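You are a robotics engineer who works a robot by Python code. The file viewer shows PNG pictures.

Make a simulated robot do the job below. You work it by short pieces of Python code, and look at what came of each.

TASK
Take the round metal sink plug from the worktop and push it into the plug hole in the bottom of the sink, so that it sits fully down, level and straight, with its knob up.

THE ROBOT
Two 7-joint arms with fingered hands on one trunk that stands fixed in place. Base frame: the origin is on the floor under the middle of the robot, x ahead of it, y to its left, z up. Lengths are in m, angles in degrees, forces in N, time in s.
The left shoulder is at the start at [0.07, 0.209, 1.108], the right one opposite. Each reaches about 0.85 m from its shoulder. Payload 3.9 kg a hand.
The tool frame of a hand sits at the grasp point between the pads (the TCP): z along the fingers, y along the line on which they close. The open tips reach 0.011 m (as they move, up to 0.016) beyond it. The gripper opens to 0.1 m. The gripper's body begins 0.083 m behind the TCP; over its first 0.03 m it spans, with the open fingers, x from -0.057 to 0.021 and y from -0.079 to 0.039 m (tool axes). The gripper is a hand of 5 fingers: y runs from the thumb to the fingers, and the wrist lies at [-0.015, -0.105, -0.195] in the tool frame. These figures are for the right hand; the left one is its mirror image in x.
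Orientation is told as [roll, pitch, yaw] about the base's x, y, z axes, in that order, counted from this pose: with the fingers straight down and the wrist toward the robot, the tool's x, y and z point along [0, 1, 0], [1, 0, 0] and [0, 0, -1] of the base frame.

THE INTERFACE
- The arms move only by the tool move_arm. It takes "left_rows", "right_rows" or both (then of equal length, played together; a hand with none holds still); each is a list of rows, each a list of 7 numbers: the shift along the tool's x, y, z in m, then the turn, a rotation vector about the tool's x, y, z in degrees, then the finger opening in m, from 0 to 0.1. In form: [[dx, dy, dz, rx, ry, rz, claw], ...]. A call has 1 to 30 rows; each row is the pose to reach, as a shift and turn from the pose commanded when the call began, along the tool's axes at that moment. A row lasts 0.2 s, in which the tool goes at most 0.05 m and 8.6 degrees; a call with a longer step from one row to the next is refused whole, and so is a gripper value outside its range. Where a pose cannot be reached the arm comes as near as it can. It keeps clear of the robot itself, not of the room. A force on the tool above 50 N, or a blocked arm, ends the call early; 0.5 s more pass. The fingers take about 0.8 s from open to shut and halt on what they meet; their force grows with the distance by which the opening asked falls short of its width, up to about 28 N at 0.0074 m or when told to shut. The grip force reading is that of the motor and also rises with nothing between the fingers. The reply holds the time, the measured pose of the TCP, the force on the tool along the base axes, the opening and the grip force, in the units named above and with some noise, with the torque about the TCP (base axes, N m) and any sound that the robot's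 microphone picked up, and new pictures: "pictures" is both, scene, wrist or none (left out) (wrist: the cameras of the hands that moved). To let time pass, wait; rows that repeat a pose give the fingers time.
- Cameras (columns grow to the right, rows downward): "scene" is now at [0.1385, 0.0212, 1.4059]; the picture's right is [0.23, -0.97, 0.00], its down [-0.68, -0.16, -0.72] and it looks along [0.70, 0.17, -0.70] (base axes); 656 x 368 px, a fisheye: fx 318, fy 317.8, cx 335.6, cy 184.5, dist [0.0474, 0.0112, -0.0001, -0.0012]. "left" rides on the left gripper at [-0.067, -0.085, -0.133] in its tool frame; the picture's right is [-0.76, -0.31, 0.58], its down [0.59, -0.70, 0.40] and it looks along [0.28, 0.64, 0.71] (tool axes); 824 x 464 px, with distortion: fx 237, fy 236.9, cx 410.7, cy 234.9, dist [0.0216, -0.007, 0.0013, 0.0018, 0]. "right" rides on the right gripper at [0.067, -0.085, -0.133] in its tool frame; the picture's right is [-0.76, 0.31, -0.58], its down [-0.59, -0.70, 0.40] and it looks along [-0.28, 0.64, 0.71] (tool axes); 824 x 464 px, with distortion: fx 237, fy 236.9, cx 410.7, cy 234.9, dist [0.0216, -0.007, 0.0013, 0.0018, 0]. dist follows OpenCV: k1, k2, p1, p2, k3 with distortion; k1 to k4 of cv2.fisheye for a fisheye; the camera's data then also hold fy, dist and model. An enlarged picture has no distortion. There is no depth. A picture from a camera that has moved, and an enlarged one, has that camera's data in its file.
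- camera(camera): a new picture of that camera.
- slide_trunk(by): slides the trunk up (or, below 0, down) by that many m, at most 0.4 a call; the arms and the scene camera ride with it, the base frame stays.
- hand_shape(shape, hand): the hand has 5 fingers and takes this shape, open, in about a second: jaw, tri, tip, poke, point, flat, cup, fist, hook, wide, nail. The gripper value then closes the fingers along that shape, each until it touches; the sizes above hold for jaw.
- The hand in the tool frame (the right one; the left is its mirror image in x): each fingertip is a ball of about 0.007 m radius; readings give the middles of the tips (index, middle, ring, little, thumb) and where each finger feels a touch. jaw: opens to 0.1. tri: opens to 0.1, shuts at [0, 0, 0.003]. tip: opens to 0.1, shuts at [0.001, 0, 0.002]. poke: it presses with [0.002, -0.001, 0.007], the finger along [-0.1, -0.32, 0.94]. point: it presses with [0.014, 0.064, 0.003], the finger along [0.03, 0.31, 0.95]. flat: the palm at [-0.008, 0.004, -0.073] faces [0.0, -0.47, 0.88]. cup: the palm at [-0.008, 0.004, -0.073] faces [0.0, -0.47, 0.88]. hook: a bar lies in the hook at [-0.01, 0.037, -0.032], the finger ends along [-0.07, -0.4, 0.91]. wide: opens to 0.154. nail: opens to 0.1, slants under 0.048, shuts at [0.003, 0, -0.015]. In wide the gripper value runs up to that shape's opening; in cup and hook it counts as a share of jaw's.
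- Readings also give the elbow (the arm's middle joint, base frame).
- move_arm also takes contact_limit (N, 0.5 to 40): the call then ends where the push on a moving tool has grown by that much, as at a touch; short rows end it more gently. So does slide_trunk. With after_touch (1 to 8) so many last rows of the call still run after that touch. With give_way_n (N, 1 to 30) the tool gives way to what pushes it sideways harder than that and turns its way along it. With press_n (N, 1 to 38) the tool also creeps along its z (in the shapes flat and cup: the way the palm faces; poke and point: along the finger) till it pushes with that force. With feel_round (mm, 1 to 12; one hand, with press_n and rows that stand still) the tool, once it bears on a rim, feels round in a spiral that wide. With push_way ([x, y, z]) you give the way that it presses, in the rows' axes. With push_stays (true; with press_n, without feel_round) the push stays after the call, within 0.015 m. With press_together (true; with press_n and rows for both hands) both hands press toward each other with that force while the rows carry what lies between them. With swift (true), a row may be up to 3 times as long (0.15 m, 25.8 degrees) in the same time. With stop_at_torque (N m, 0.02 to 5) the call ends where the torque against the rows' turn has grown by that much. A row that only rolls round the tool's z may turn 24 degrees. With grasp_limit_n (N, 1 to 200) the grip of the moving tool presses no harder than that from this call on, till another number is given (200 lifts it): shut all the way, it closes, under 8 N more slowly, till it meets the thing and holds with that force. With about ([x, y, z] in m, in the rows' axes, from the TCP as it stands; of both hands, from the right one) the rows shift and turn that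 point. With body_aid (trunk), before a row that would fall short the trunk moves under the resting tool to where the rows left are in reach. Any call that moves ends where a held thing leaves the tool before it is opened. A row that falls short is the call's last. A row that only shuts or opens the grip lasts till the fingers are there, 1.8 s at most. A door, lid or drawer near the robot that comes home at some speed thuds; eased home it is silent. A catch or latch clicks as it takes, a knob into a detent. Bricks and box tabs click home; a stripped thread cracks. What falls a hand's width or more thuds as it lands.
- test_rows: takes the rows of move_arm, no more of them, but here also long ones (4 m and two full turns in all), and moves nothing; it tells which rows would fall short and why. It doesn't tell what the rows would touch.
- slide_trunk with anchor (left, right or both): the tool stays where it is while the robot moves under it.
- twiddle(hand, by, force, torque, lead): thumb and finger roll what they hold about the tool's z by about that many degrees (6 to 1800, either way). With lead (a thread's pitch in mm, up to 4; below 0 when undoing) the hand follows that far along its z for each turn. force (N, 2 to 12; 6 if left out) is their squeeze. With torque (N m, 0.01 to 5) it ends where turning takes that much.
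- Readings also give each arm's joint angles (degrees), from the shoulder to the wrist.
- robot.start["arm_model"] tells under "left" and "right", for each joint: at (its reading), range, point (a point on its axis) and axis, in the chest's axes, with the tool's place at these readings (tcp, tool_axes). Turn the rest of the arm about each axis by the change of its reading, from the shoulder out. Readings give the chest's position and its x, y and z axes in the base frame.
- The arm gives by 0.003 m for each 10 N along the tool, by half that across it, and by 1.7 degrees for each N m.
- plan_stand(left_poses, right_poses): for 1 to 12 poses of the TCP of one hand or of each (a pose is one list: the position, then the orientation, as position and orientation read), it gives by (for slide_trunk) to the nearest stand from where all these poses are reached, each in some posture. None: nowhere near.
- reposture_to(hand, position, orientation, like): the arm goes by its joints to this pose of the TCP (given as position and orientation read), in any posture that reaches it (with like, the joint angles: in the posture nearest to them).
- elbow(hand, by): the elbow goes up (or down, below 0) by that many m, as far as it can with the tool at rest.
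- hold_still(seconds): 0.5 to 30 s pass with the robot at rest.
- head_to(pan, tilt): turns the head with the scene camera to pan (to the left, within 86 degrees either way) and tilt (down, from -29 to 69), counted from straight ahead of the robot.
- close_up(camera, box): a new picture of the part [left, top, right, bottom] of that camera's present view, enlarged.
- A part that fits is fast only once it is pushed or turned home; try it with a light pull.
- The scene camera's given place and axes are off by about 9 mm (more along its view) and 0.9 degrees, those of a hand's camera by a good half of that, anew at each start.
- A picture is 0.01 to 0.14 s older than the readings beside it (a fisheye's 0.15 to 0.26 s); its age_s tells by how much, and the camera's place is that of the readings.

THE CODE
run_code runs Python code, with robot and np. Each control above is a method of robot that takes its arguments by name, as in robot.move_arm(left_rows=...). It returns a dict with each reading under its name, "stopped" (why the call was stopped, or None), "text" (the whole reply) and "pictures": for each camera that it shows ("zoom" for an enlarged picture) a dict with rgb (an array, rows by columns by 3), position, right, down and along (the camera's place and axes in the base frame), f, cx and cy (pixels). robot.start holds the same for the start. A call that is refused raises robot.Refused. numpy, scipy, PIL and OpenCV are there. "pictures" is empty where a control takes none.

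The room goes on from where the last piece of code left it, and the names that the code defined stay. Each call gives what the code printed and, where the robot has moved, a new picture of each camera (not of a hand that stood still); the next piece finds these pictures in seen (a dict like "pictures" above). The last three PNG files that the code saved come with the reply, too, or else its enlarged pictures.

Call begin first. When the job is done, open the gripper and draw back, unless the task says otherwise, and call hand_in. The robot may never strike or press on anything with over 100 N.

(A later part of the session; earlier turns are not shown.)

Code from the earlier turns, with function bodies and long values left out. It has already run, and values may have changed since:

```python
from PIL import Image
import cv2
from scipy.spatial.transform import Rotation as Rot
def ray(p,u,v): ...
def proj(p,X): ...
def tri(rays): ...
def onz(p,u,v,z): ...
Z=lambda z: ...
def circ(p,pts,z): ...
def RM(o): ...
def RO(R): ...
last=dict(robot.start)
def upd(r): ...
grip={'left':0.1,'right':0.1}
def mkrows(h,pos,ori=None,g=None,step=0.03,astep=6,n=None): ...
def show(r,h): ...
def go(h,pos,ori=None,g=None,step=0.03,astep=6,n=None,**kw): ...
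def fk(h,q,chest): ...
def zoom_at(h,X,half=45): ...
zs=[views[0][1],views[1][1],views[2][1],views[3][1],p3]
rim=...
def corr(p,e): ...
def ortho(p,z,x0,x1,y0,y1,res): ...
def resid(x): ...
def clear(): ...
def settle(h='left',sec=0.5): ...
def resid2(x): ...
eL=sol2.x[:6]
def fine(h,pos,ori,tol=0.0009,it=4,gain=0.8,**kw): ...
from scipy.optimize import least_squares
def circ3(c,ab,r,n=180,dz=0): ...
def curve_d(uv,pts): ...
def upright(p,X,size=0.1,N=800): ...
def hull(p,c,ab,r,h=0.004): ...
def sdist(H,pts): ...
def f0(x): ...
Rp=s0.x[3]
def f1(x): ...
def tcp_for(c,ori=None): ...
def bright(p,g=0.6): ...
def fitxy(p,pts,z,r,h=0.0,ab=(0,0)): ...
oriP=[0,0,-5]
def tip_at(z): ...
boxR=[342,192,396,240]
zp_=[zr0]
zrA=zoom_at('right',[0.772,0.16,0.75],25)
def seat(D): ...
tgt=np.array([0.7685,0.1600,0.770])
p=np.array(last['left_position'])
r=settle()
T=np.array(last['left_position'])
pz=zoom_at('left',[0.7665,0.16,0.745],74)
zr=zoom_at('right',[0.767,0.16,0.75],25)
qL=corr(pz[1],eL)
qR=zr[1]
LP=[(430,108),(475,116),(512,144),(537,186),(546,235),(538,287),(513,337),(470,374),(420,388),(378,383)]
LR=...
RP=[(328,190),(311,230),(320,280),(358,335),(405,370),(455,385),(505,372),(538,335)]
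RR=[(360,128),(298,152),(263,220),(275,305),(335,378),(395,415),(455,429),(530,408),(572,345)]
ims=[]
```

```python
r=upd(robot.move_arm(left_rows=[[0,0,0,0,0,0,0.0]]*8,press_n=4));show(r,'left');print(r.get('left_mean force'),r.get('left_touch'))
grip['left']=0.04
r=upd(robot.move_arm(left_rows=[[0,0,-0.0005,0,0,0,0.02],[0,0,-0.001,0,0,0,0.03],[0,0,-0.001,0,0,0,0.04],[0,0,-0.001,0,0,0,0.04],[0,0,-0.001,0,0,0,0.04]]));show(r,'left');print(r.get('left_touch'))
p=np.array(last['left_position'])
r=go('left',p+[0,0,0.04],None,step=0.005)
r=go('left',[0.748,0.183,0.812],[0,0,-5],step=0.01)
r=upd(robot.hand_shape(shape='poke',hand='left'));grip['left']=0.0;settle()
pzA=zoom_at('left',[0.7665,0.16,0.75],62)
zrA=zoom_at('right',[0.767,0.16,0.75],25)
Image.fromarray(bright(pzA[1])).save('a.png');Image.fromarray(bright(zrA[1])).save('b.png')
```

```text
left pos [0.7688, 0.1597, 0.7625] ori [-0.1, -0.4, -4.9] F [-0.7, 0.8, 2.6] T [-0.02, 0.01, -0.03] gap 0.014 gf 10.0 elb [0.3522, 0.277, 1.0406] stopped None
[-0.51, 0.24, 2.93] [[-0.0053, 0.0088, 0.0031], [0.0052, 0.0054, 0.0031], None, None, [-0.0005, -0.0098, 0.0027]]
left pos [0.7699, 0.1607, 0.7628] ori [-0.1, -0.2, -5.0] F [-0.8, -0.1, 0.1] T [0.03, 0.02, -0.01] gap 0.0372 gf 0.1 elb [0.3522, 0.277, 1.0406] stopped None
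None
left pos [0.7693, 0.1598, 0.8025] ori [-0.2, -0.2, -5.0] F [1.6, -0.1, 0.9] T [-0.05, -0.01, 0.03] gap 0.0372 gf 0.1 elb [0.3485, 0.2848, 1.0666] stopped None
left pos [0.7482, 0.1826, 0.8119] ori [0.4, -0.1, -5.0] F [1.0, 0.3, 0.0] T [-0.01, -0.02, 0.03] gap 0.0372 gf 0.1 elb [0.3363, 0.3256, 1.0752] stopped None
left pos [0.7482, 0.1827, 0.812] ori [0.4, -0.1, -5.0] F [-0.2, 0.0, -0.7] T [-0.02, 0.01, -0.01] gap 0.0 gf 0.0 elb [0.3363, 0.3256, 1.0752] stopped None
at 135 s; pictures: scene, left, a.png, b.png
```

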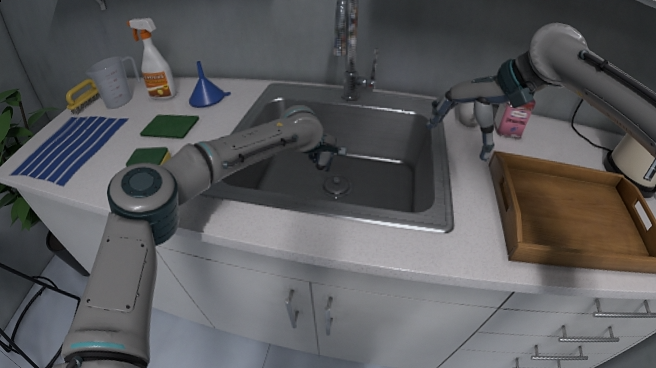

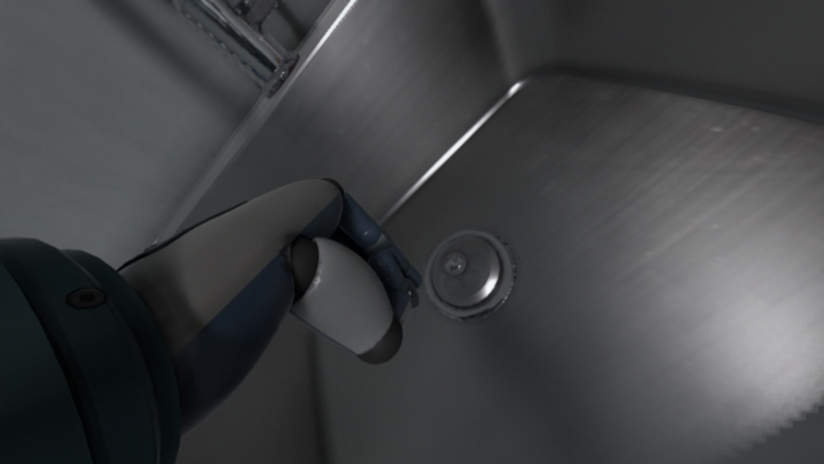

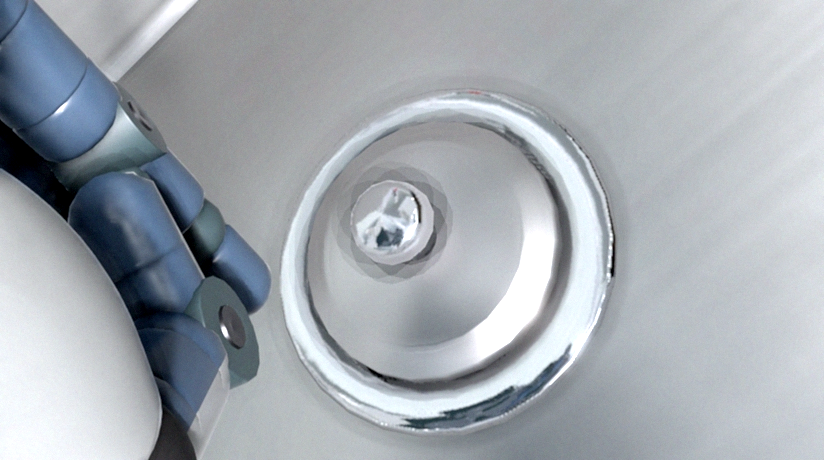

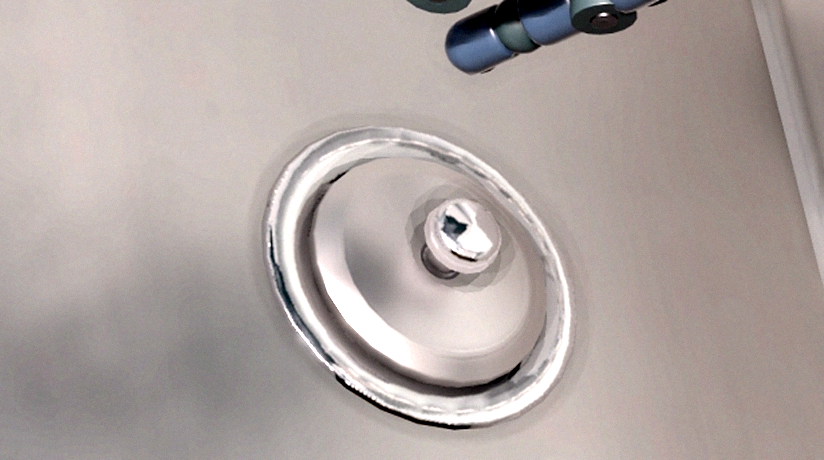

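```python
tip=np.array([-0.003,0.002,0.0])
r=go('left',tip_at(0.797),oriP,step=0.006)
fine('left',tip_at(0.785),oriP,tol=0.0012,contact_limit=3)
p=np.array(last['left_position'])
r=go('left',p+[0,0,-0.016],None,step=0.001,contact_limit=2.0);print(r.get('left_touch'))
def tippos(r): return (np.array(r['left_position'])+RM(r['left_orientation'])@np.array(r['left_fingertips'][0])).round(4)
tp=tippos(r);print(tp)
if np.hypot(tp[0]-0.7665,tp[1]-0.1598)<0.004:
    r=upd(robot.move_arm(left_rows=[[0,0,0,0,0,0,0.0]]*10,press_n=10,push_way=[0,0,1]));show(r,'left');print(r.get('left_mean force'),tippos(r))
    za=Z(robot.close_up(camera='right',box=boxR))
rows=[[0,0,-d,0,0,0,0] for d in (0.001,0.002,0.003,0.005,0.008,0.012,0.018,0.025,0.033,0.04)]
r=upd(robot.move_arm(left_rows=rows));show(r,'left')
r=go('left',[0.735,0.19,0.83],[0,0,-5],step=0.01)
r=upd(robot.hand_shape(shape='jaw',hand='left'));grip['left']=0.1;settle()
pzA=zoom_at('left',[0.7665,0.16,0.75],55)
zrA=zoom_at('right',[0.767,0.16,0.75],25)
zsA=zoom_at('scene',[0.775,0.16,0.75],25)
Image.fromarray(bright(pzA[1])).save('a.png');Image.fromarray(bright(zrA[1])).save('b.png');Image.fromarray(bright(zsA[1])).save('c.png')
```

```text
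left pos [0.7648, 0.1635, 0.7965] ori [-0.2, -0.4, -5.0] F [-0.5, -0.4, -0.6] T [0.02, 0.01, 0.01] gap 0.0 gf 0.1 elb [0.346, 0.2964, 1.0601] stopped None
left pos [0.764, 0.1637, 0.7883] ori [-0.2, -0.3, -5.0] F [0.4, -0.1, -0.1] T [0.02, 0.0, 0.0] gap 0.0 gf 0.1 elb [0.3466, 0.2936, 1.0562] stopped None
left pos [0.7642, 0.1629, 0.7849] ori [-0.2, -0.3, -5.0] F [0.0, -0.7, -0.4] T [-0.02, 0.0, 0.02] gap 0.0 gf 0.1 elb [0.3485, 0.2916, 1.0553] stopped None
left pos [0.7648, 0.1614, 0.775] ori [-0.2, -0.3, -5.0] F [0.1, 0.7, 0.9] T [-0.01, -0.01, 0.0] gap 0.0 gf 0.1 elb [0.3495, 0.2883, 1.0505] stopped stopped in row 13 (left hand): the force on the tool changed by as much as was asked; the commanded pose now lies on the row's line, as far along as the tool got
[[-0.0052, 0.0048, 0.0076], None, None, None, None]
[0.7671 0.158  0.7747]
left pos [0.7662, 0.1634, 0.774] ori [-0.4, -0.8, -4.9] F [2.3, -0.1, 9.0] T [-0.04, -0.05, 0.01] gap 0.0 gf 0.0 elb [0.3477, 0.2885, 1.0491] stopped None
[1.07, 0.04, 8.2] [0.7656 0.1603 0.7753]
left pos [0.7654, 0.1629, 0.8062] ori [-0.2, -0.5, -5.0] F [-0.9, 0.5, -0.4] T [0.04, -0.01, 0.02] gap 0.0 gf 0.1 elb [0.3469, 0.2944, 1.0667] stopped None
left pos [0.7343, 0.1904, 0.8307] ori [0.0, 0.6, -4.9] F [0.4, -1.2, 0.9] T [0.02, 0.01, 0.0] gap 0.0 gf 0.1 elb [0.3253, 0.3438, 1.0911] stopped None
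left pos [0.734, 0.1905, 0.8308] ori [-0.1, 0.6, -5.0] F [0.4, 0.2, -0.6] T [-0.02, 0.01, -0.05] gap 0.0994 gf 0.1 elb [0.3269, 0.3445, 1.0938] stopped None
at 151 s; pictures: scene, left, a.png, b.png, c.png
```

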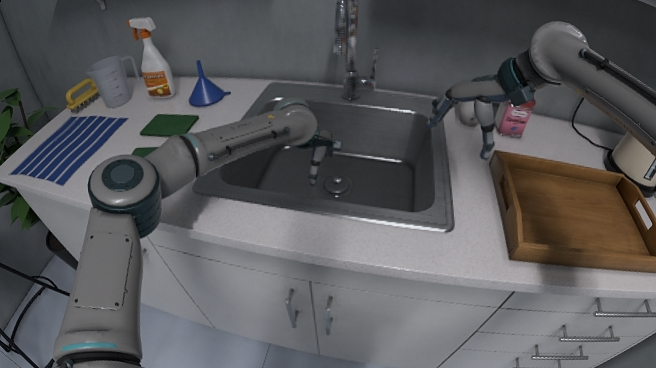

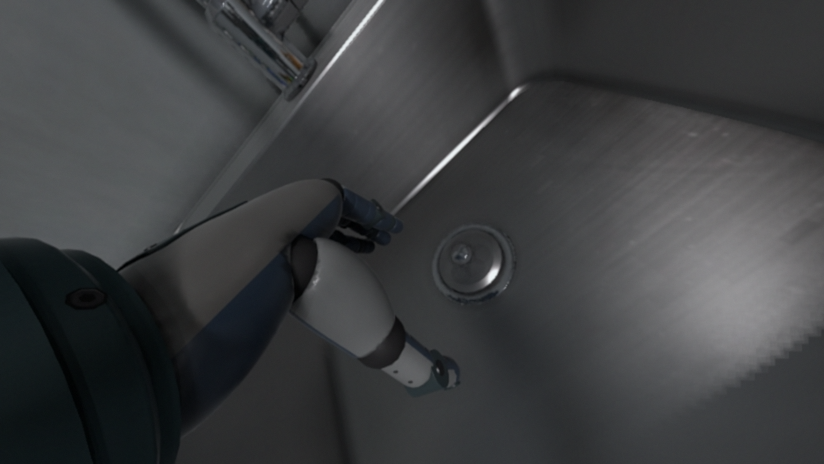

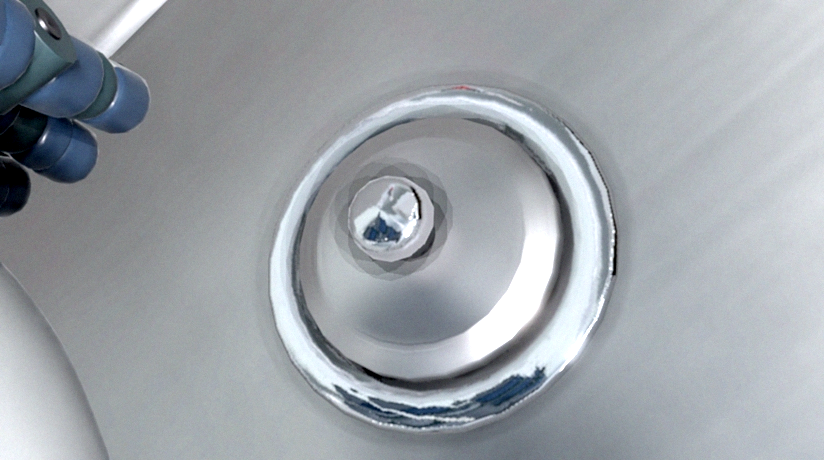

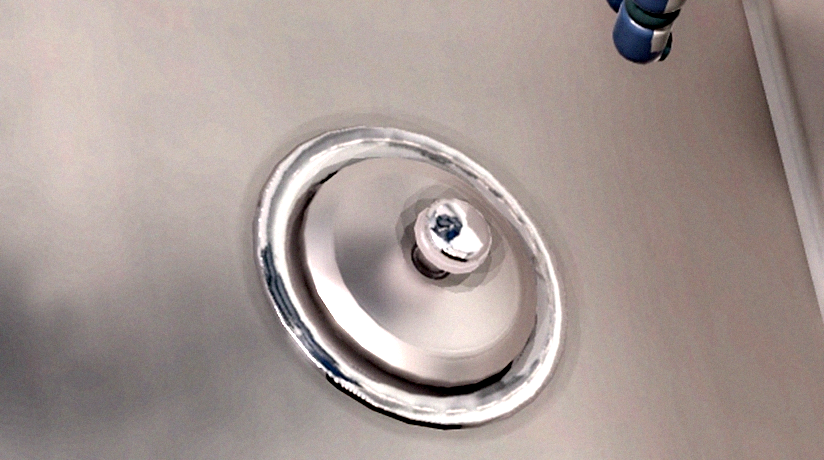

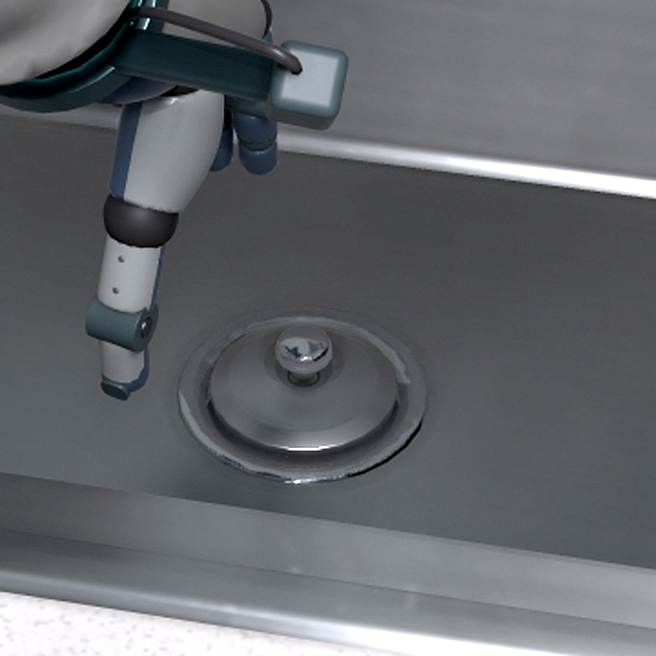

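```python
fin=dict(q=(corr(pzA[1],eL),zrA[1],zsA[1]),
 P=([(299,262),(314,320),(358,366),(420,380),(482,361),(532,315),(559,248),(552,192),(515,143),(458,118),(398,123),(342,160),(310,208)],
    [(303,240),(317,292),(362,348),(418,379),(465,384),(516,358),(537,300),(385,157),(333,175),(310,205)],
    [(209,392),(233,428),(303,451),(369,430),(397,388),(374,348),(235,350)]),
 R=([(269,278),(288,352),(350,412),(430,432),(512,408),(580,343),(616,252),(603,178),(550,113),(465,85),(390,98),(325,143),(286,203)],
    [(254,235),(275,310),(330,378),(390,415),(455,429),(520,410),(560,355),(560,285),(525,215),(455,155),(370,126),(305,140),(268,180)],
    [(179,398),(213,455),(302,484),(393,455),(427,396),(393,336)]),
 K=((385,213),(455,226),(303,346)))
seat(fin)
r=go('left',[0.70,0.20,0.90],[0,0,0],step=0.015)
r=go('left',[0.64,0.22,1.02],[0,0,0],step=0.02)
r=upd(robot.slide_trunk(by=0.04))
r=go('left',[0.48,0.38,1.10],[0,0,15])
r=go('right',[0.54,-0.10,1.13],[0,0,30]);settle(sec=1.0)
z=zoom_at('scene',[0.775,0.16,0.75],28)
```

```text
offset [-0.     -0.0002  0.0035] tilt [-2.   1.8] sd [0.0002 0.0001 0.0004] [0.5 0.4] rms 1.54
left pos [0.7002, 0.2004, 0.8992] ori [-0.1, -0.2, 0.3] F [-0.6, -0.4, 1.6] T [-0.02, 0.01, -0.01] gap 0.0994 gf 0.0 elb [0.2974, 0.3751, 1.1317] stopped None
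left pos [0.6402, 0.2211, 1.0215] ori [-0.2, 0.1, -0.4] F [-0.4, 0.0, -0.2] T [0.0, -0.01, 0.0] gap 0.0994 gf 0.0 elb [0.2484, 0.4109, 1.1711] stopped None
left pos [0.4799, 0.3797, 1.1011] ori [-0.1, -0.4, 15.0] F [0.2, 0.6, -0.3] T [-0.02, -0.02, 0.0] gap 0.0994 gf 0.2 elb [0.1045, 0.4907, 1.1327] stopped None
right pos [0.5398, -0.0998, 1.1287] ori [0.2, -0.3, 30.1] F [0.2, -0.6, -0.4] T [-0.02, 0.0, 0.02] gap 0.1 gf 0.0 elb [0.1734, -0.3511, 1.3325] stopped None
left pos [0.4802, 0.3795, 1.1011] ori [0.0, -0.3, 15.1] F [0.6, 0.3, 0.8] T [0.04, 0.03, 0.0] gap 0.0994 gf 0.0 elb [0.1057, 0.4936, 1.1346] stopped None
at 159 s; pictures: scene, right, left, 271_zoom.png
```

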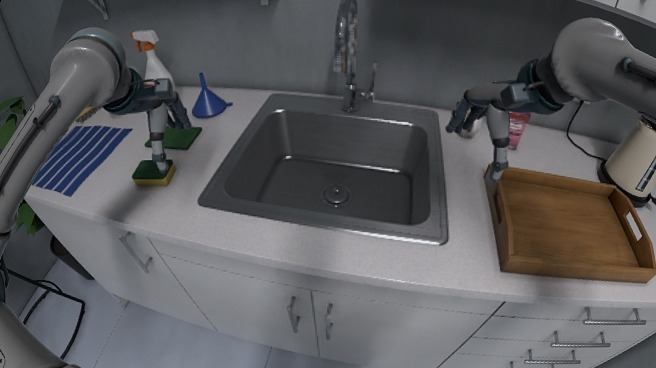

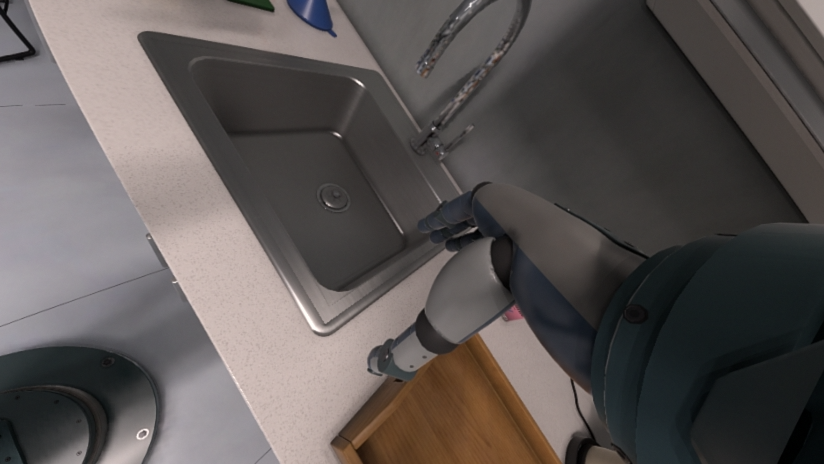

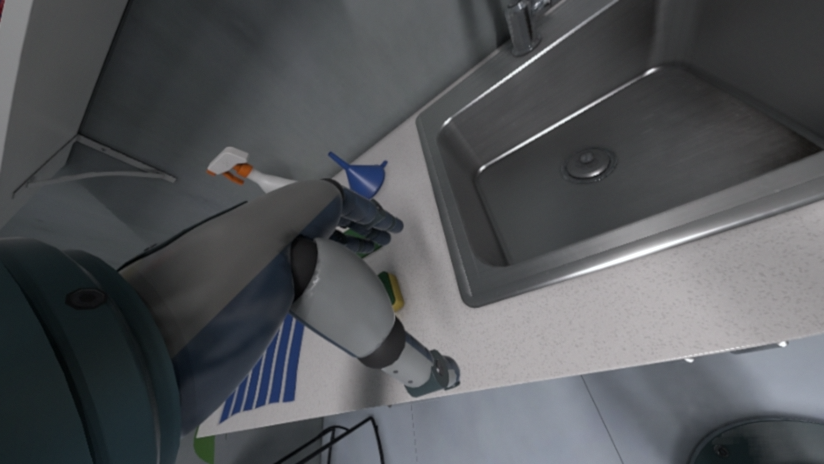

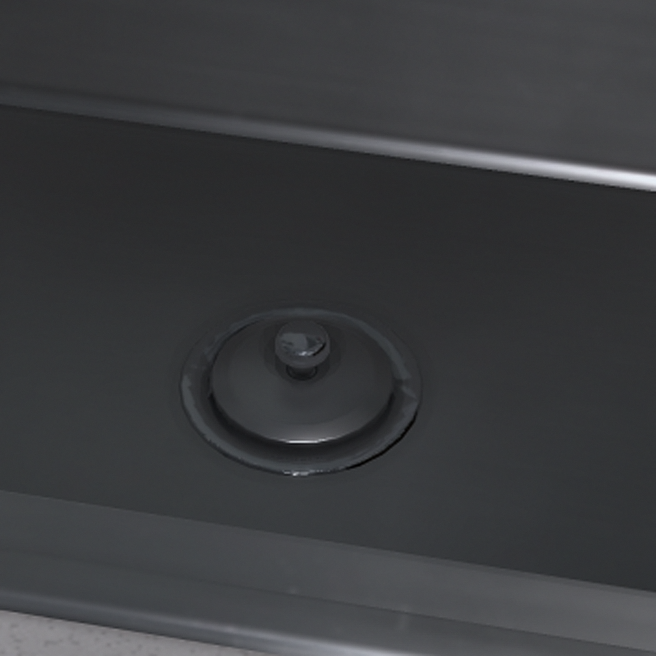

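```python
def tiltfit(qs,Ps,Ks,c0,h=None):
    def f(x):
        c=x[:3];ab=x[3:5]-1;out=[];hh=x[5] if h is None else h
        for q,P_,K_ in zip(qs,Ps,Ks):
            out+=list(sdist(hull(q,c,ab,Rp),P_)/1.5)
            out+=list((proj(q,c+Rot.from_rotvec([*ab,0]).apply([0,0,hh]))[0]-K_)/2.5)
        return np.r_[out,(x[5]-0.0235)/0.003]
    s_=least_squares(f,[*c0,1,1,0.023],diff_step=1e-5,x_scale=[.001]*3+[.01]*2+[.001])
    return s_.x[:3].round(4),np.degrees(s_.x[3:5]-1).round(1),round(s_.x[5] if h is None else h,4),np.std(s_.fun).round(2)
def anchored(q,R_):
    c=least_squares(lambda x:np.r_[sdist(hull(q,x,(0,0),0.0451,1e-5),R_),(x[2]-0.7415)/0.003],[0.767,0.16,0.7415],diff_step=1e-4,x_scale=0.001).x
    return dict(q,position=q['position']-(c-[0.7665,0.1597,0.7415]))
qs=[anchored(q,R_) for q,R_ in zip(fin['q'],fin['R'])]
for h in (None,0.0235): print('in drain',tiltfit(qs,fin['P'],fin['K'],[0.7665,0.16,0.745],h))
for i,K_ in ((0,(380,247)),(3,(428,221))):
    for h in (0.022,0.0235): print('on worktop',i,tiltfit([corr(zs[i],eL)],[rim[i]],[K_],[0.658,0.4955,0.915],h))
zl=zoom_at('left',[0.7665,0.16,0.75],25)
u=upright(corr(zl[1],eL),np.array([0.7665,0.16,0.75]),size=0.11,N=660)
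Image.fromarray(bright(u)).save('u.png')
```

```text
in drain (array([0.7664, 0.1595, 0.7453]), array([-2.1,  2.3]), np.float64(0.0195), np.float64(1.36))
in drain (array([0.7666, 0.1596, 0.7448]), array([-1.9,  1.5]), 0.0235, np.float64(1.71))
on worktop 0 (array([0.6576, 0.4965, 0.9153]), array([-0.9,  0.4]), 0.022, np.float64(0.57))
on worktop 0 (array([0.6579, 0.4969, 0.9143]), array([-0.4, -0.3]), 0.0235, np.float64(0.47))
on worktop 3 (array([0.6574, 0.4947, 0.9162]), array([0.1, 1.3]), 0.022, np.float64(0.7))
on worktop 3 (array([0.6576, 0.4948, 0.9156]), array([0.2, 0.4]), 0.0235, np.float64(0.81))
at 159 s; pictures: u.png
```

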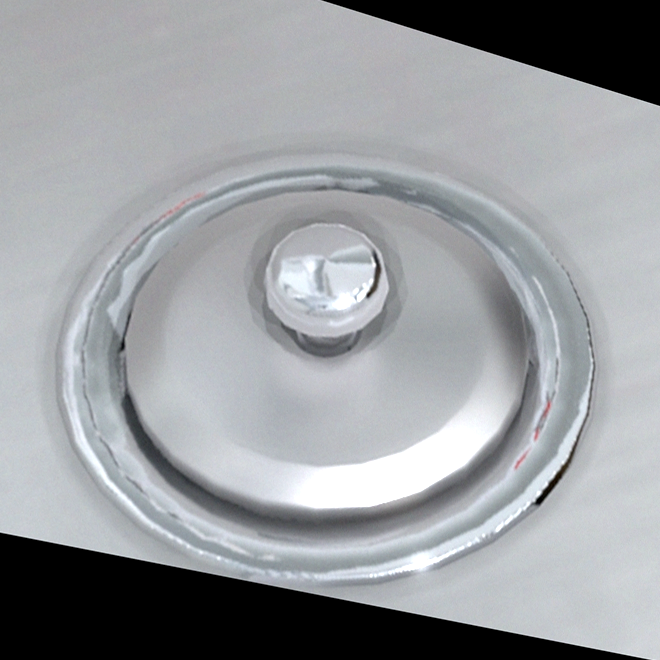

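```python
ims=[]
zr=zoom_at('right',[0.7665,0.16,0.75],25)
for q in (corr(zl[1],eL),zsA[1],zr[1]):
    u=upright(q,np.array([0.7665,0.16,0.75]),size=0.12,N=600)
    print('heading',np.degrees(np.arctan2(u['along'][1],u['along'][0])).round(0))
    im=bright(u).copy()
    for k in range(0,600,50):
        cv2.line(im,(k,0),(k,10),(255,0,0),1)
    ims.append(im[100:560])
Image.fromarray(ims[1]).save('a.png');Image.fromarray(ims[2]).save('b.png')
```

```text
heading -21.0
heading 12.0
heading 36.0
at 159 s; pictures: a.png, b.png
```

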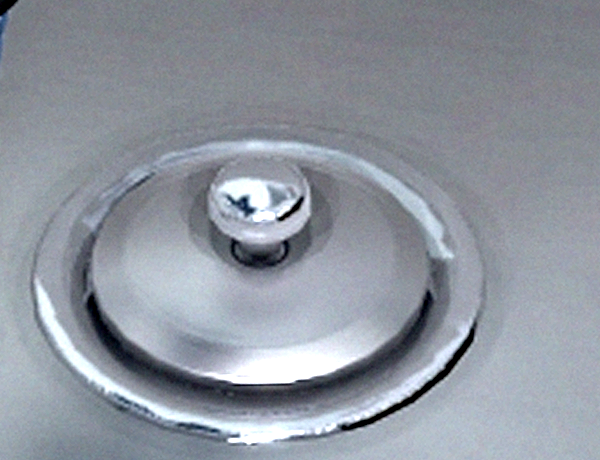

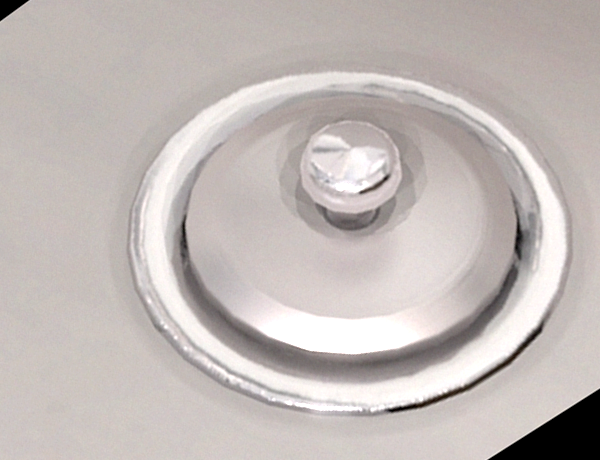

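Request:
hand_in()

```text
Handed in.
```

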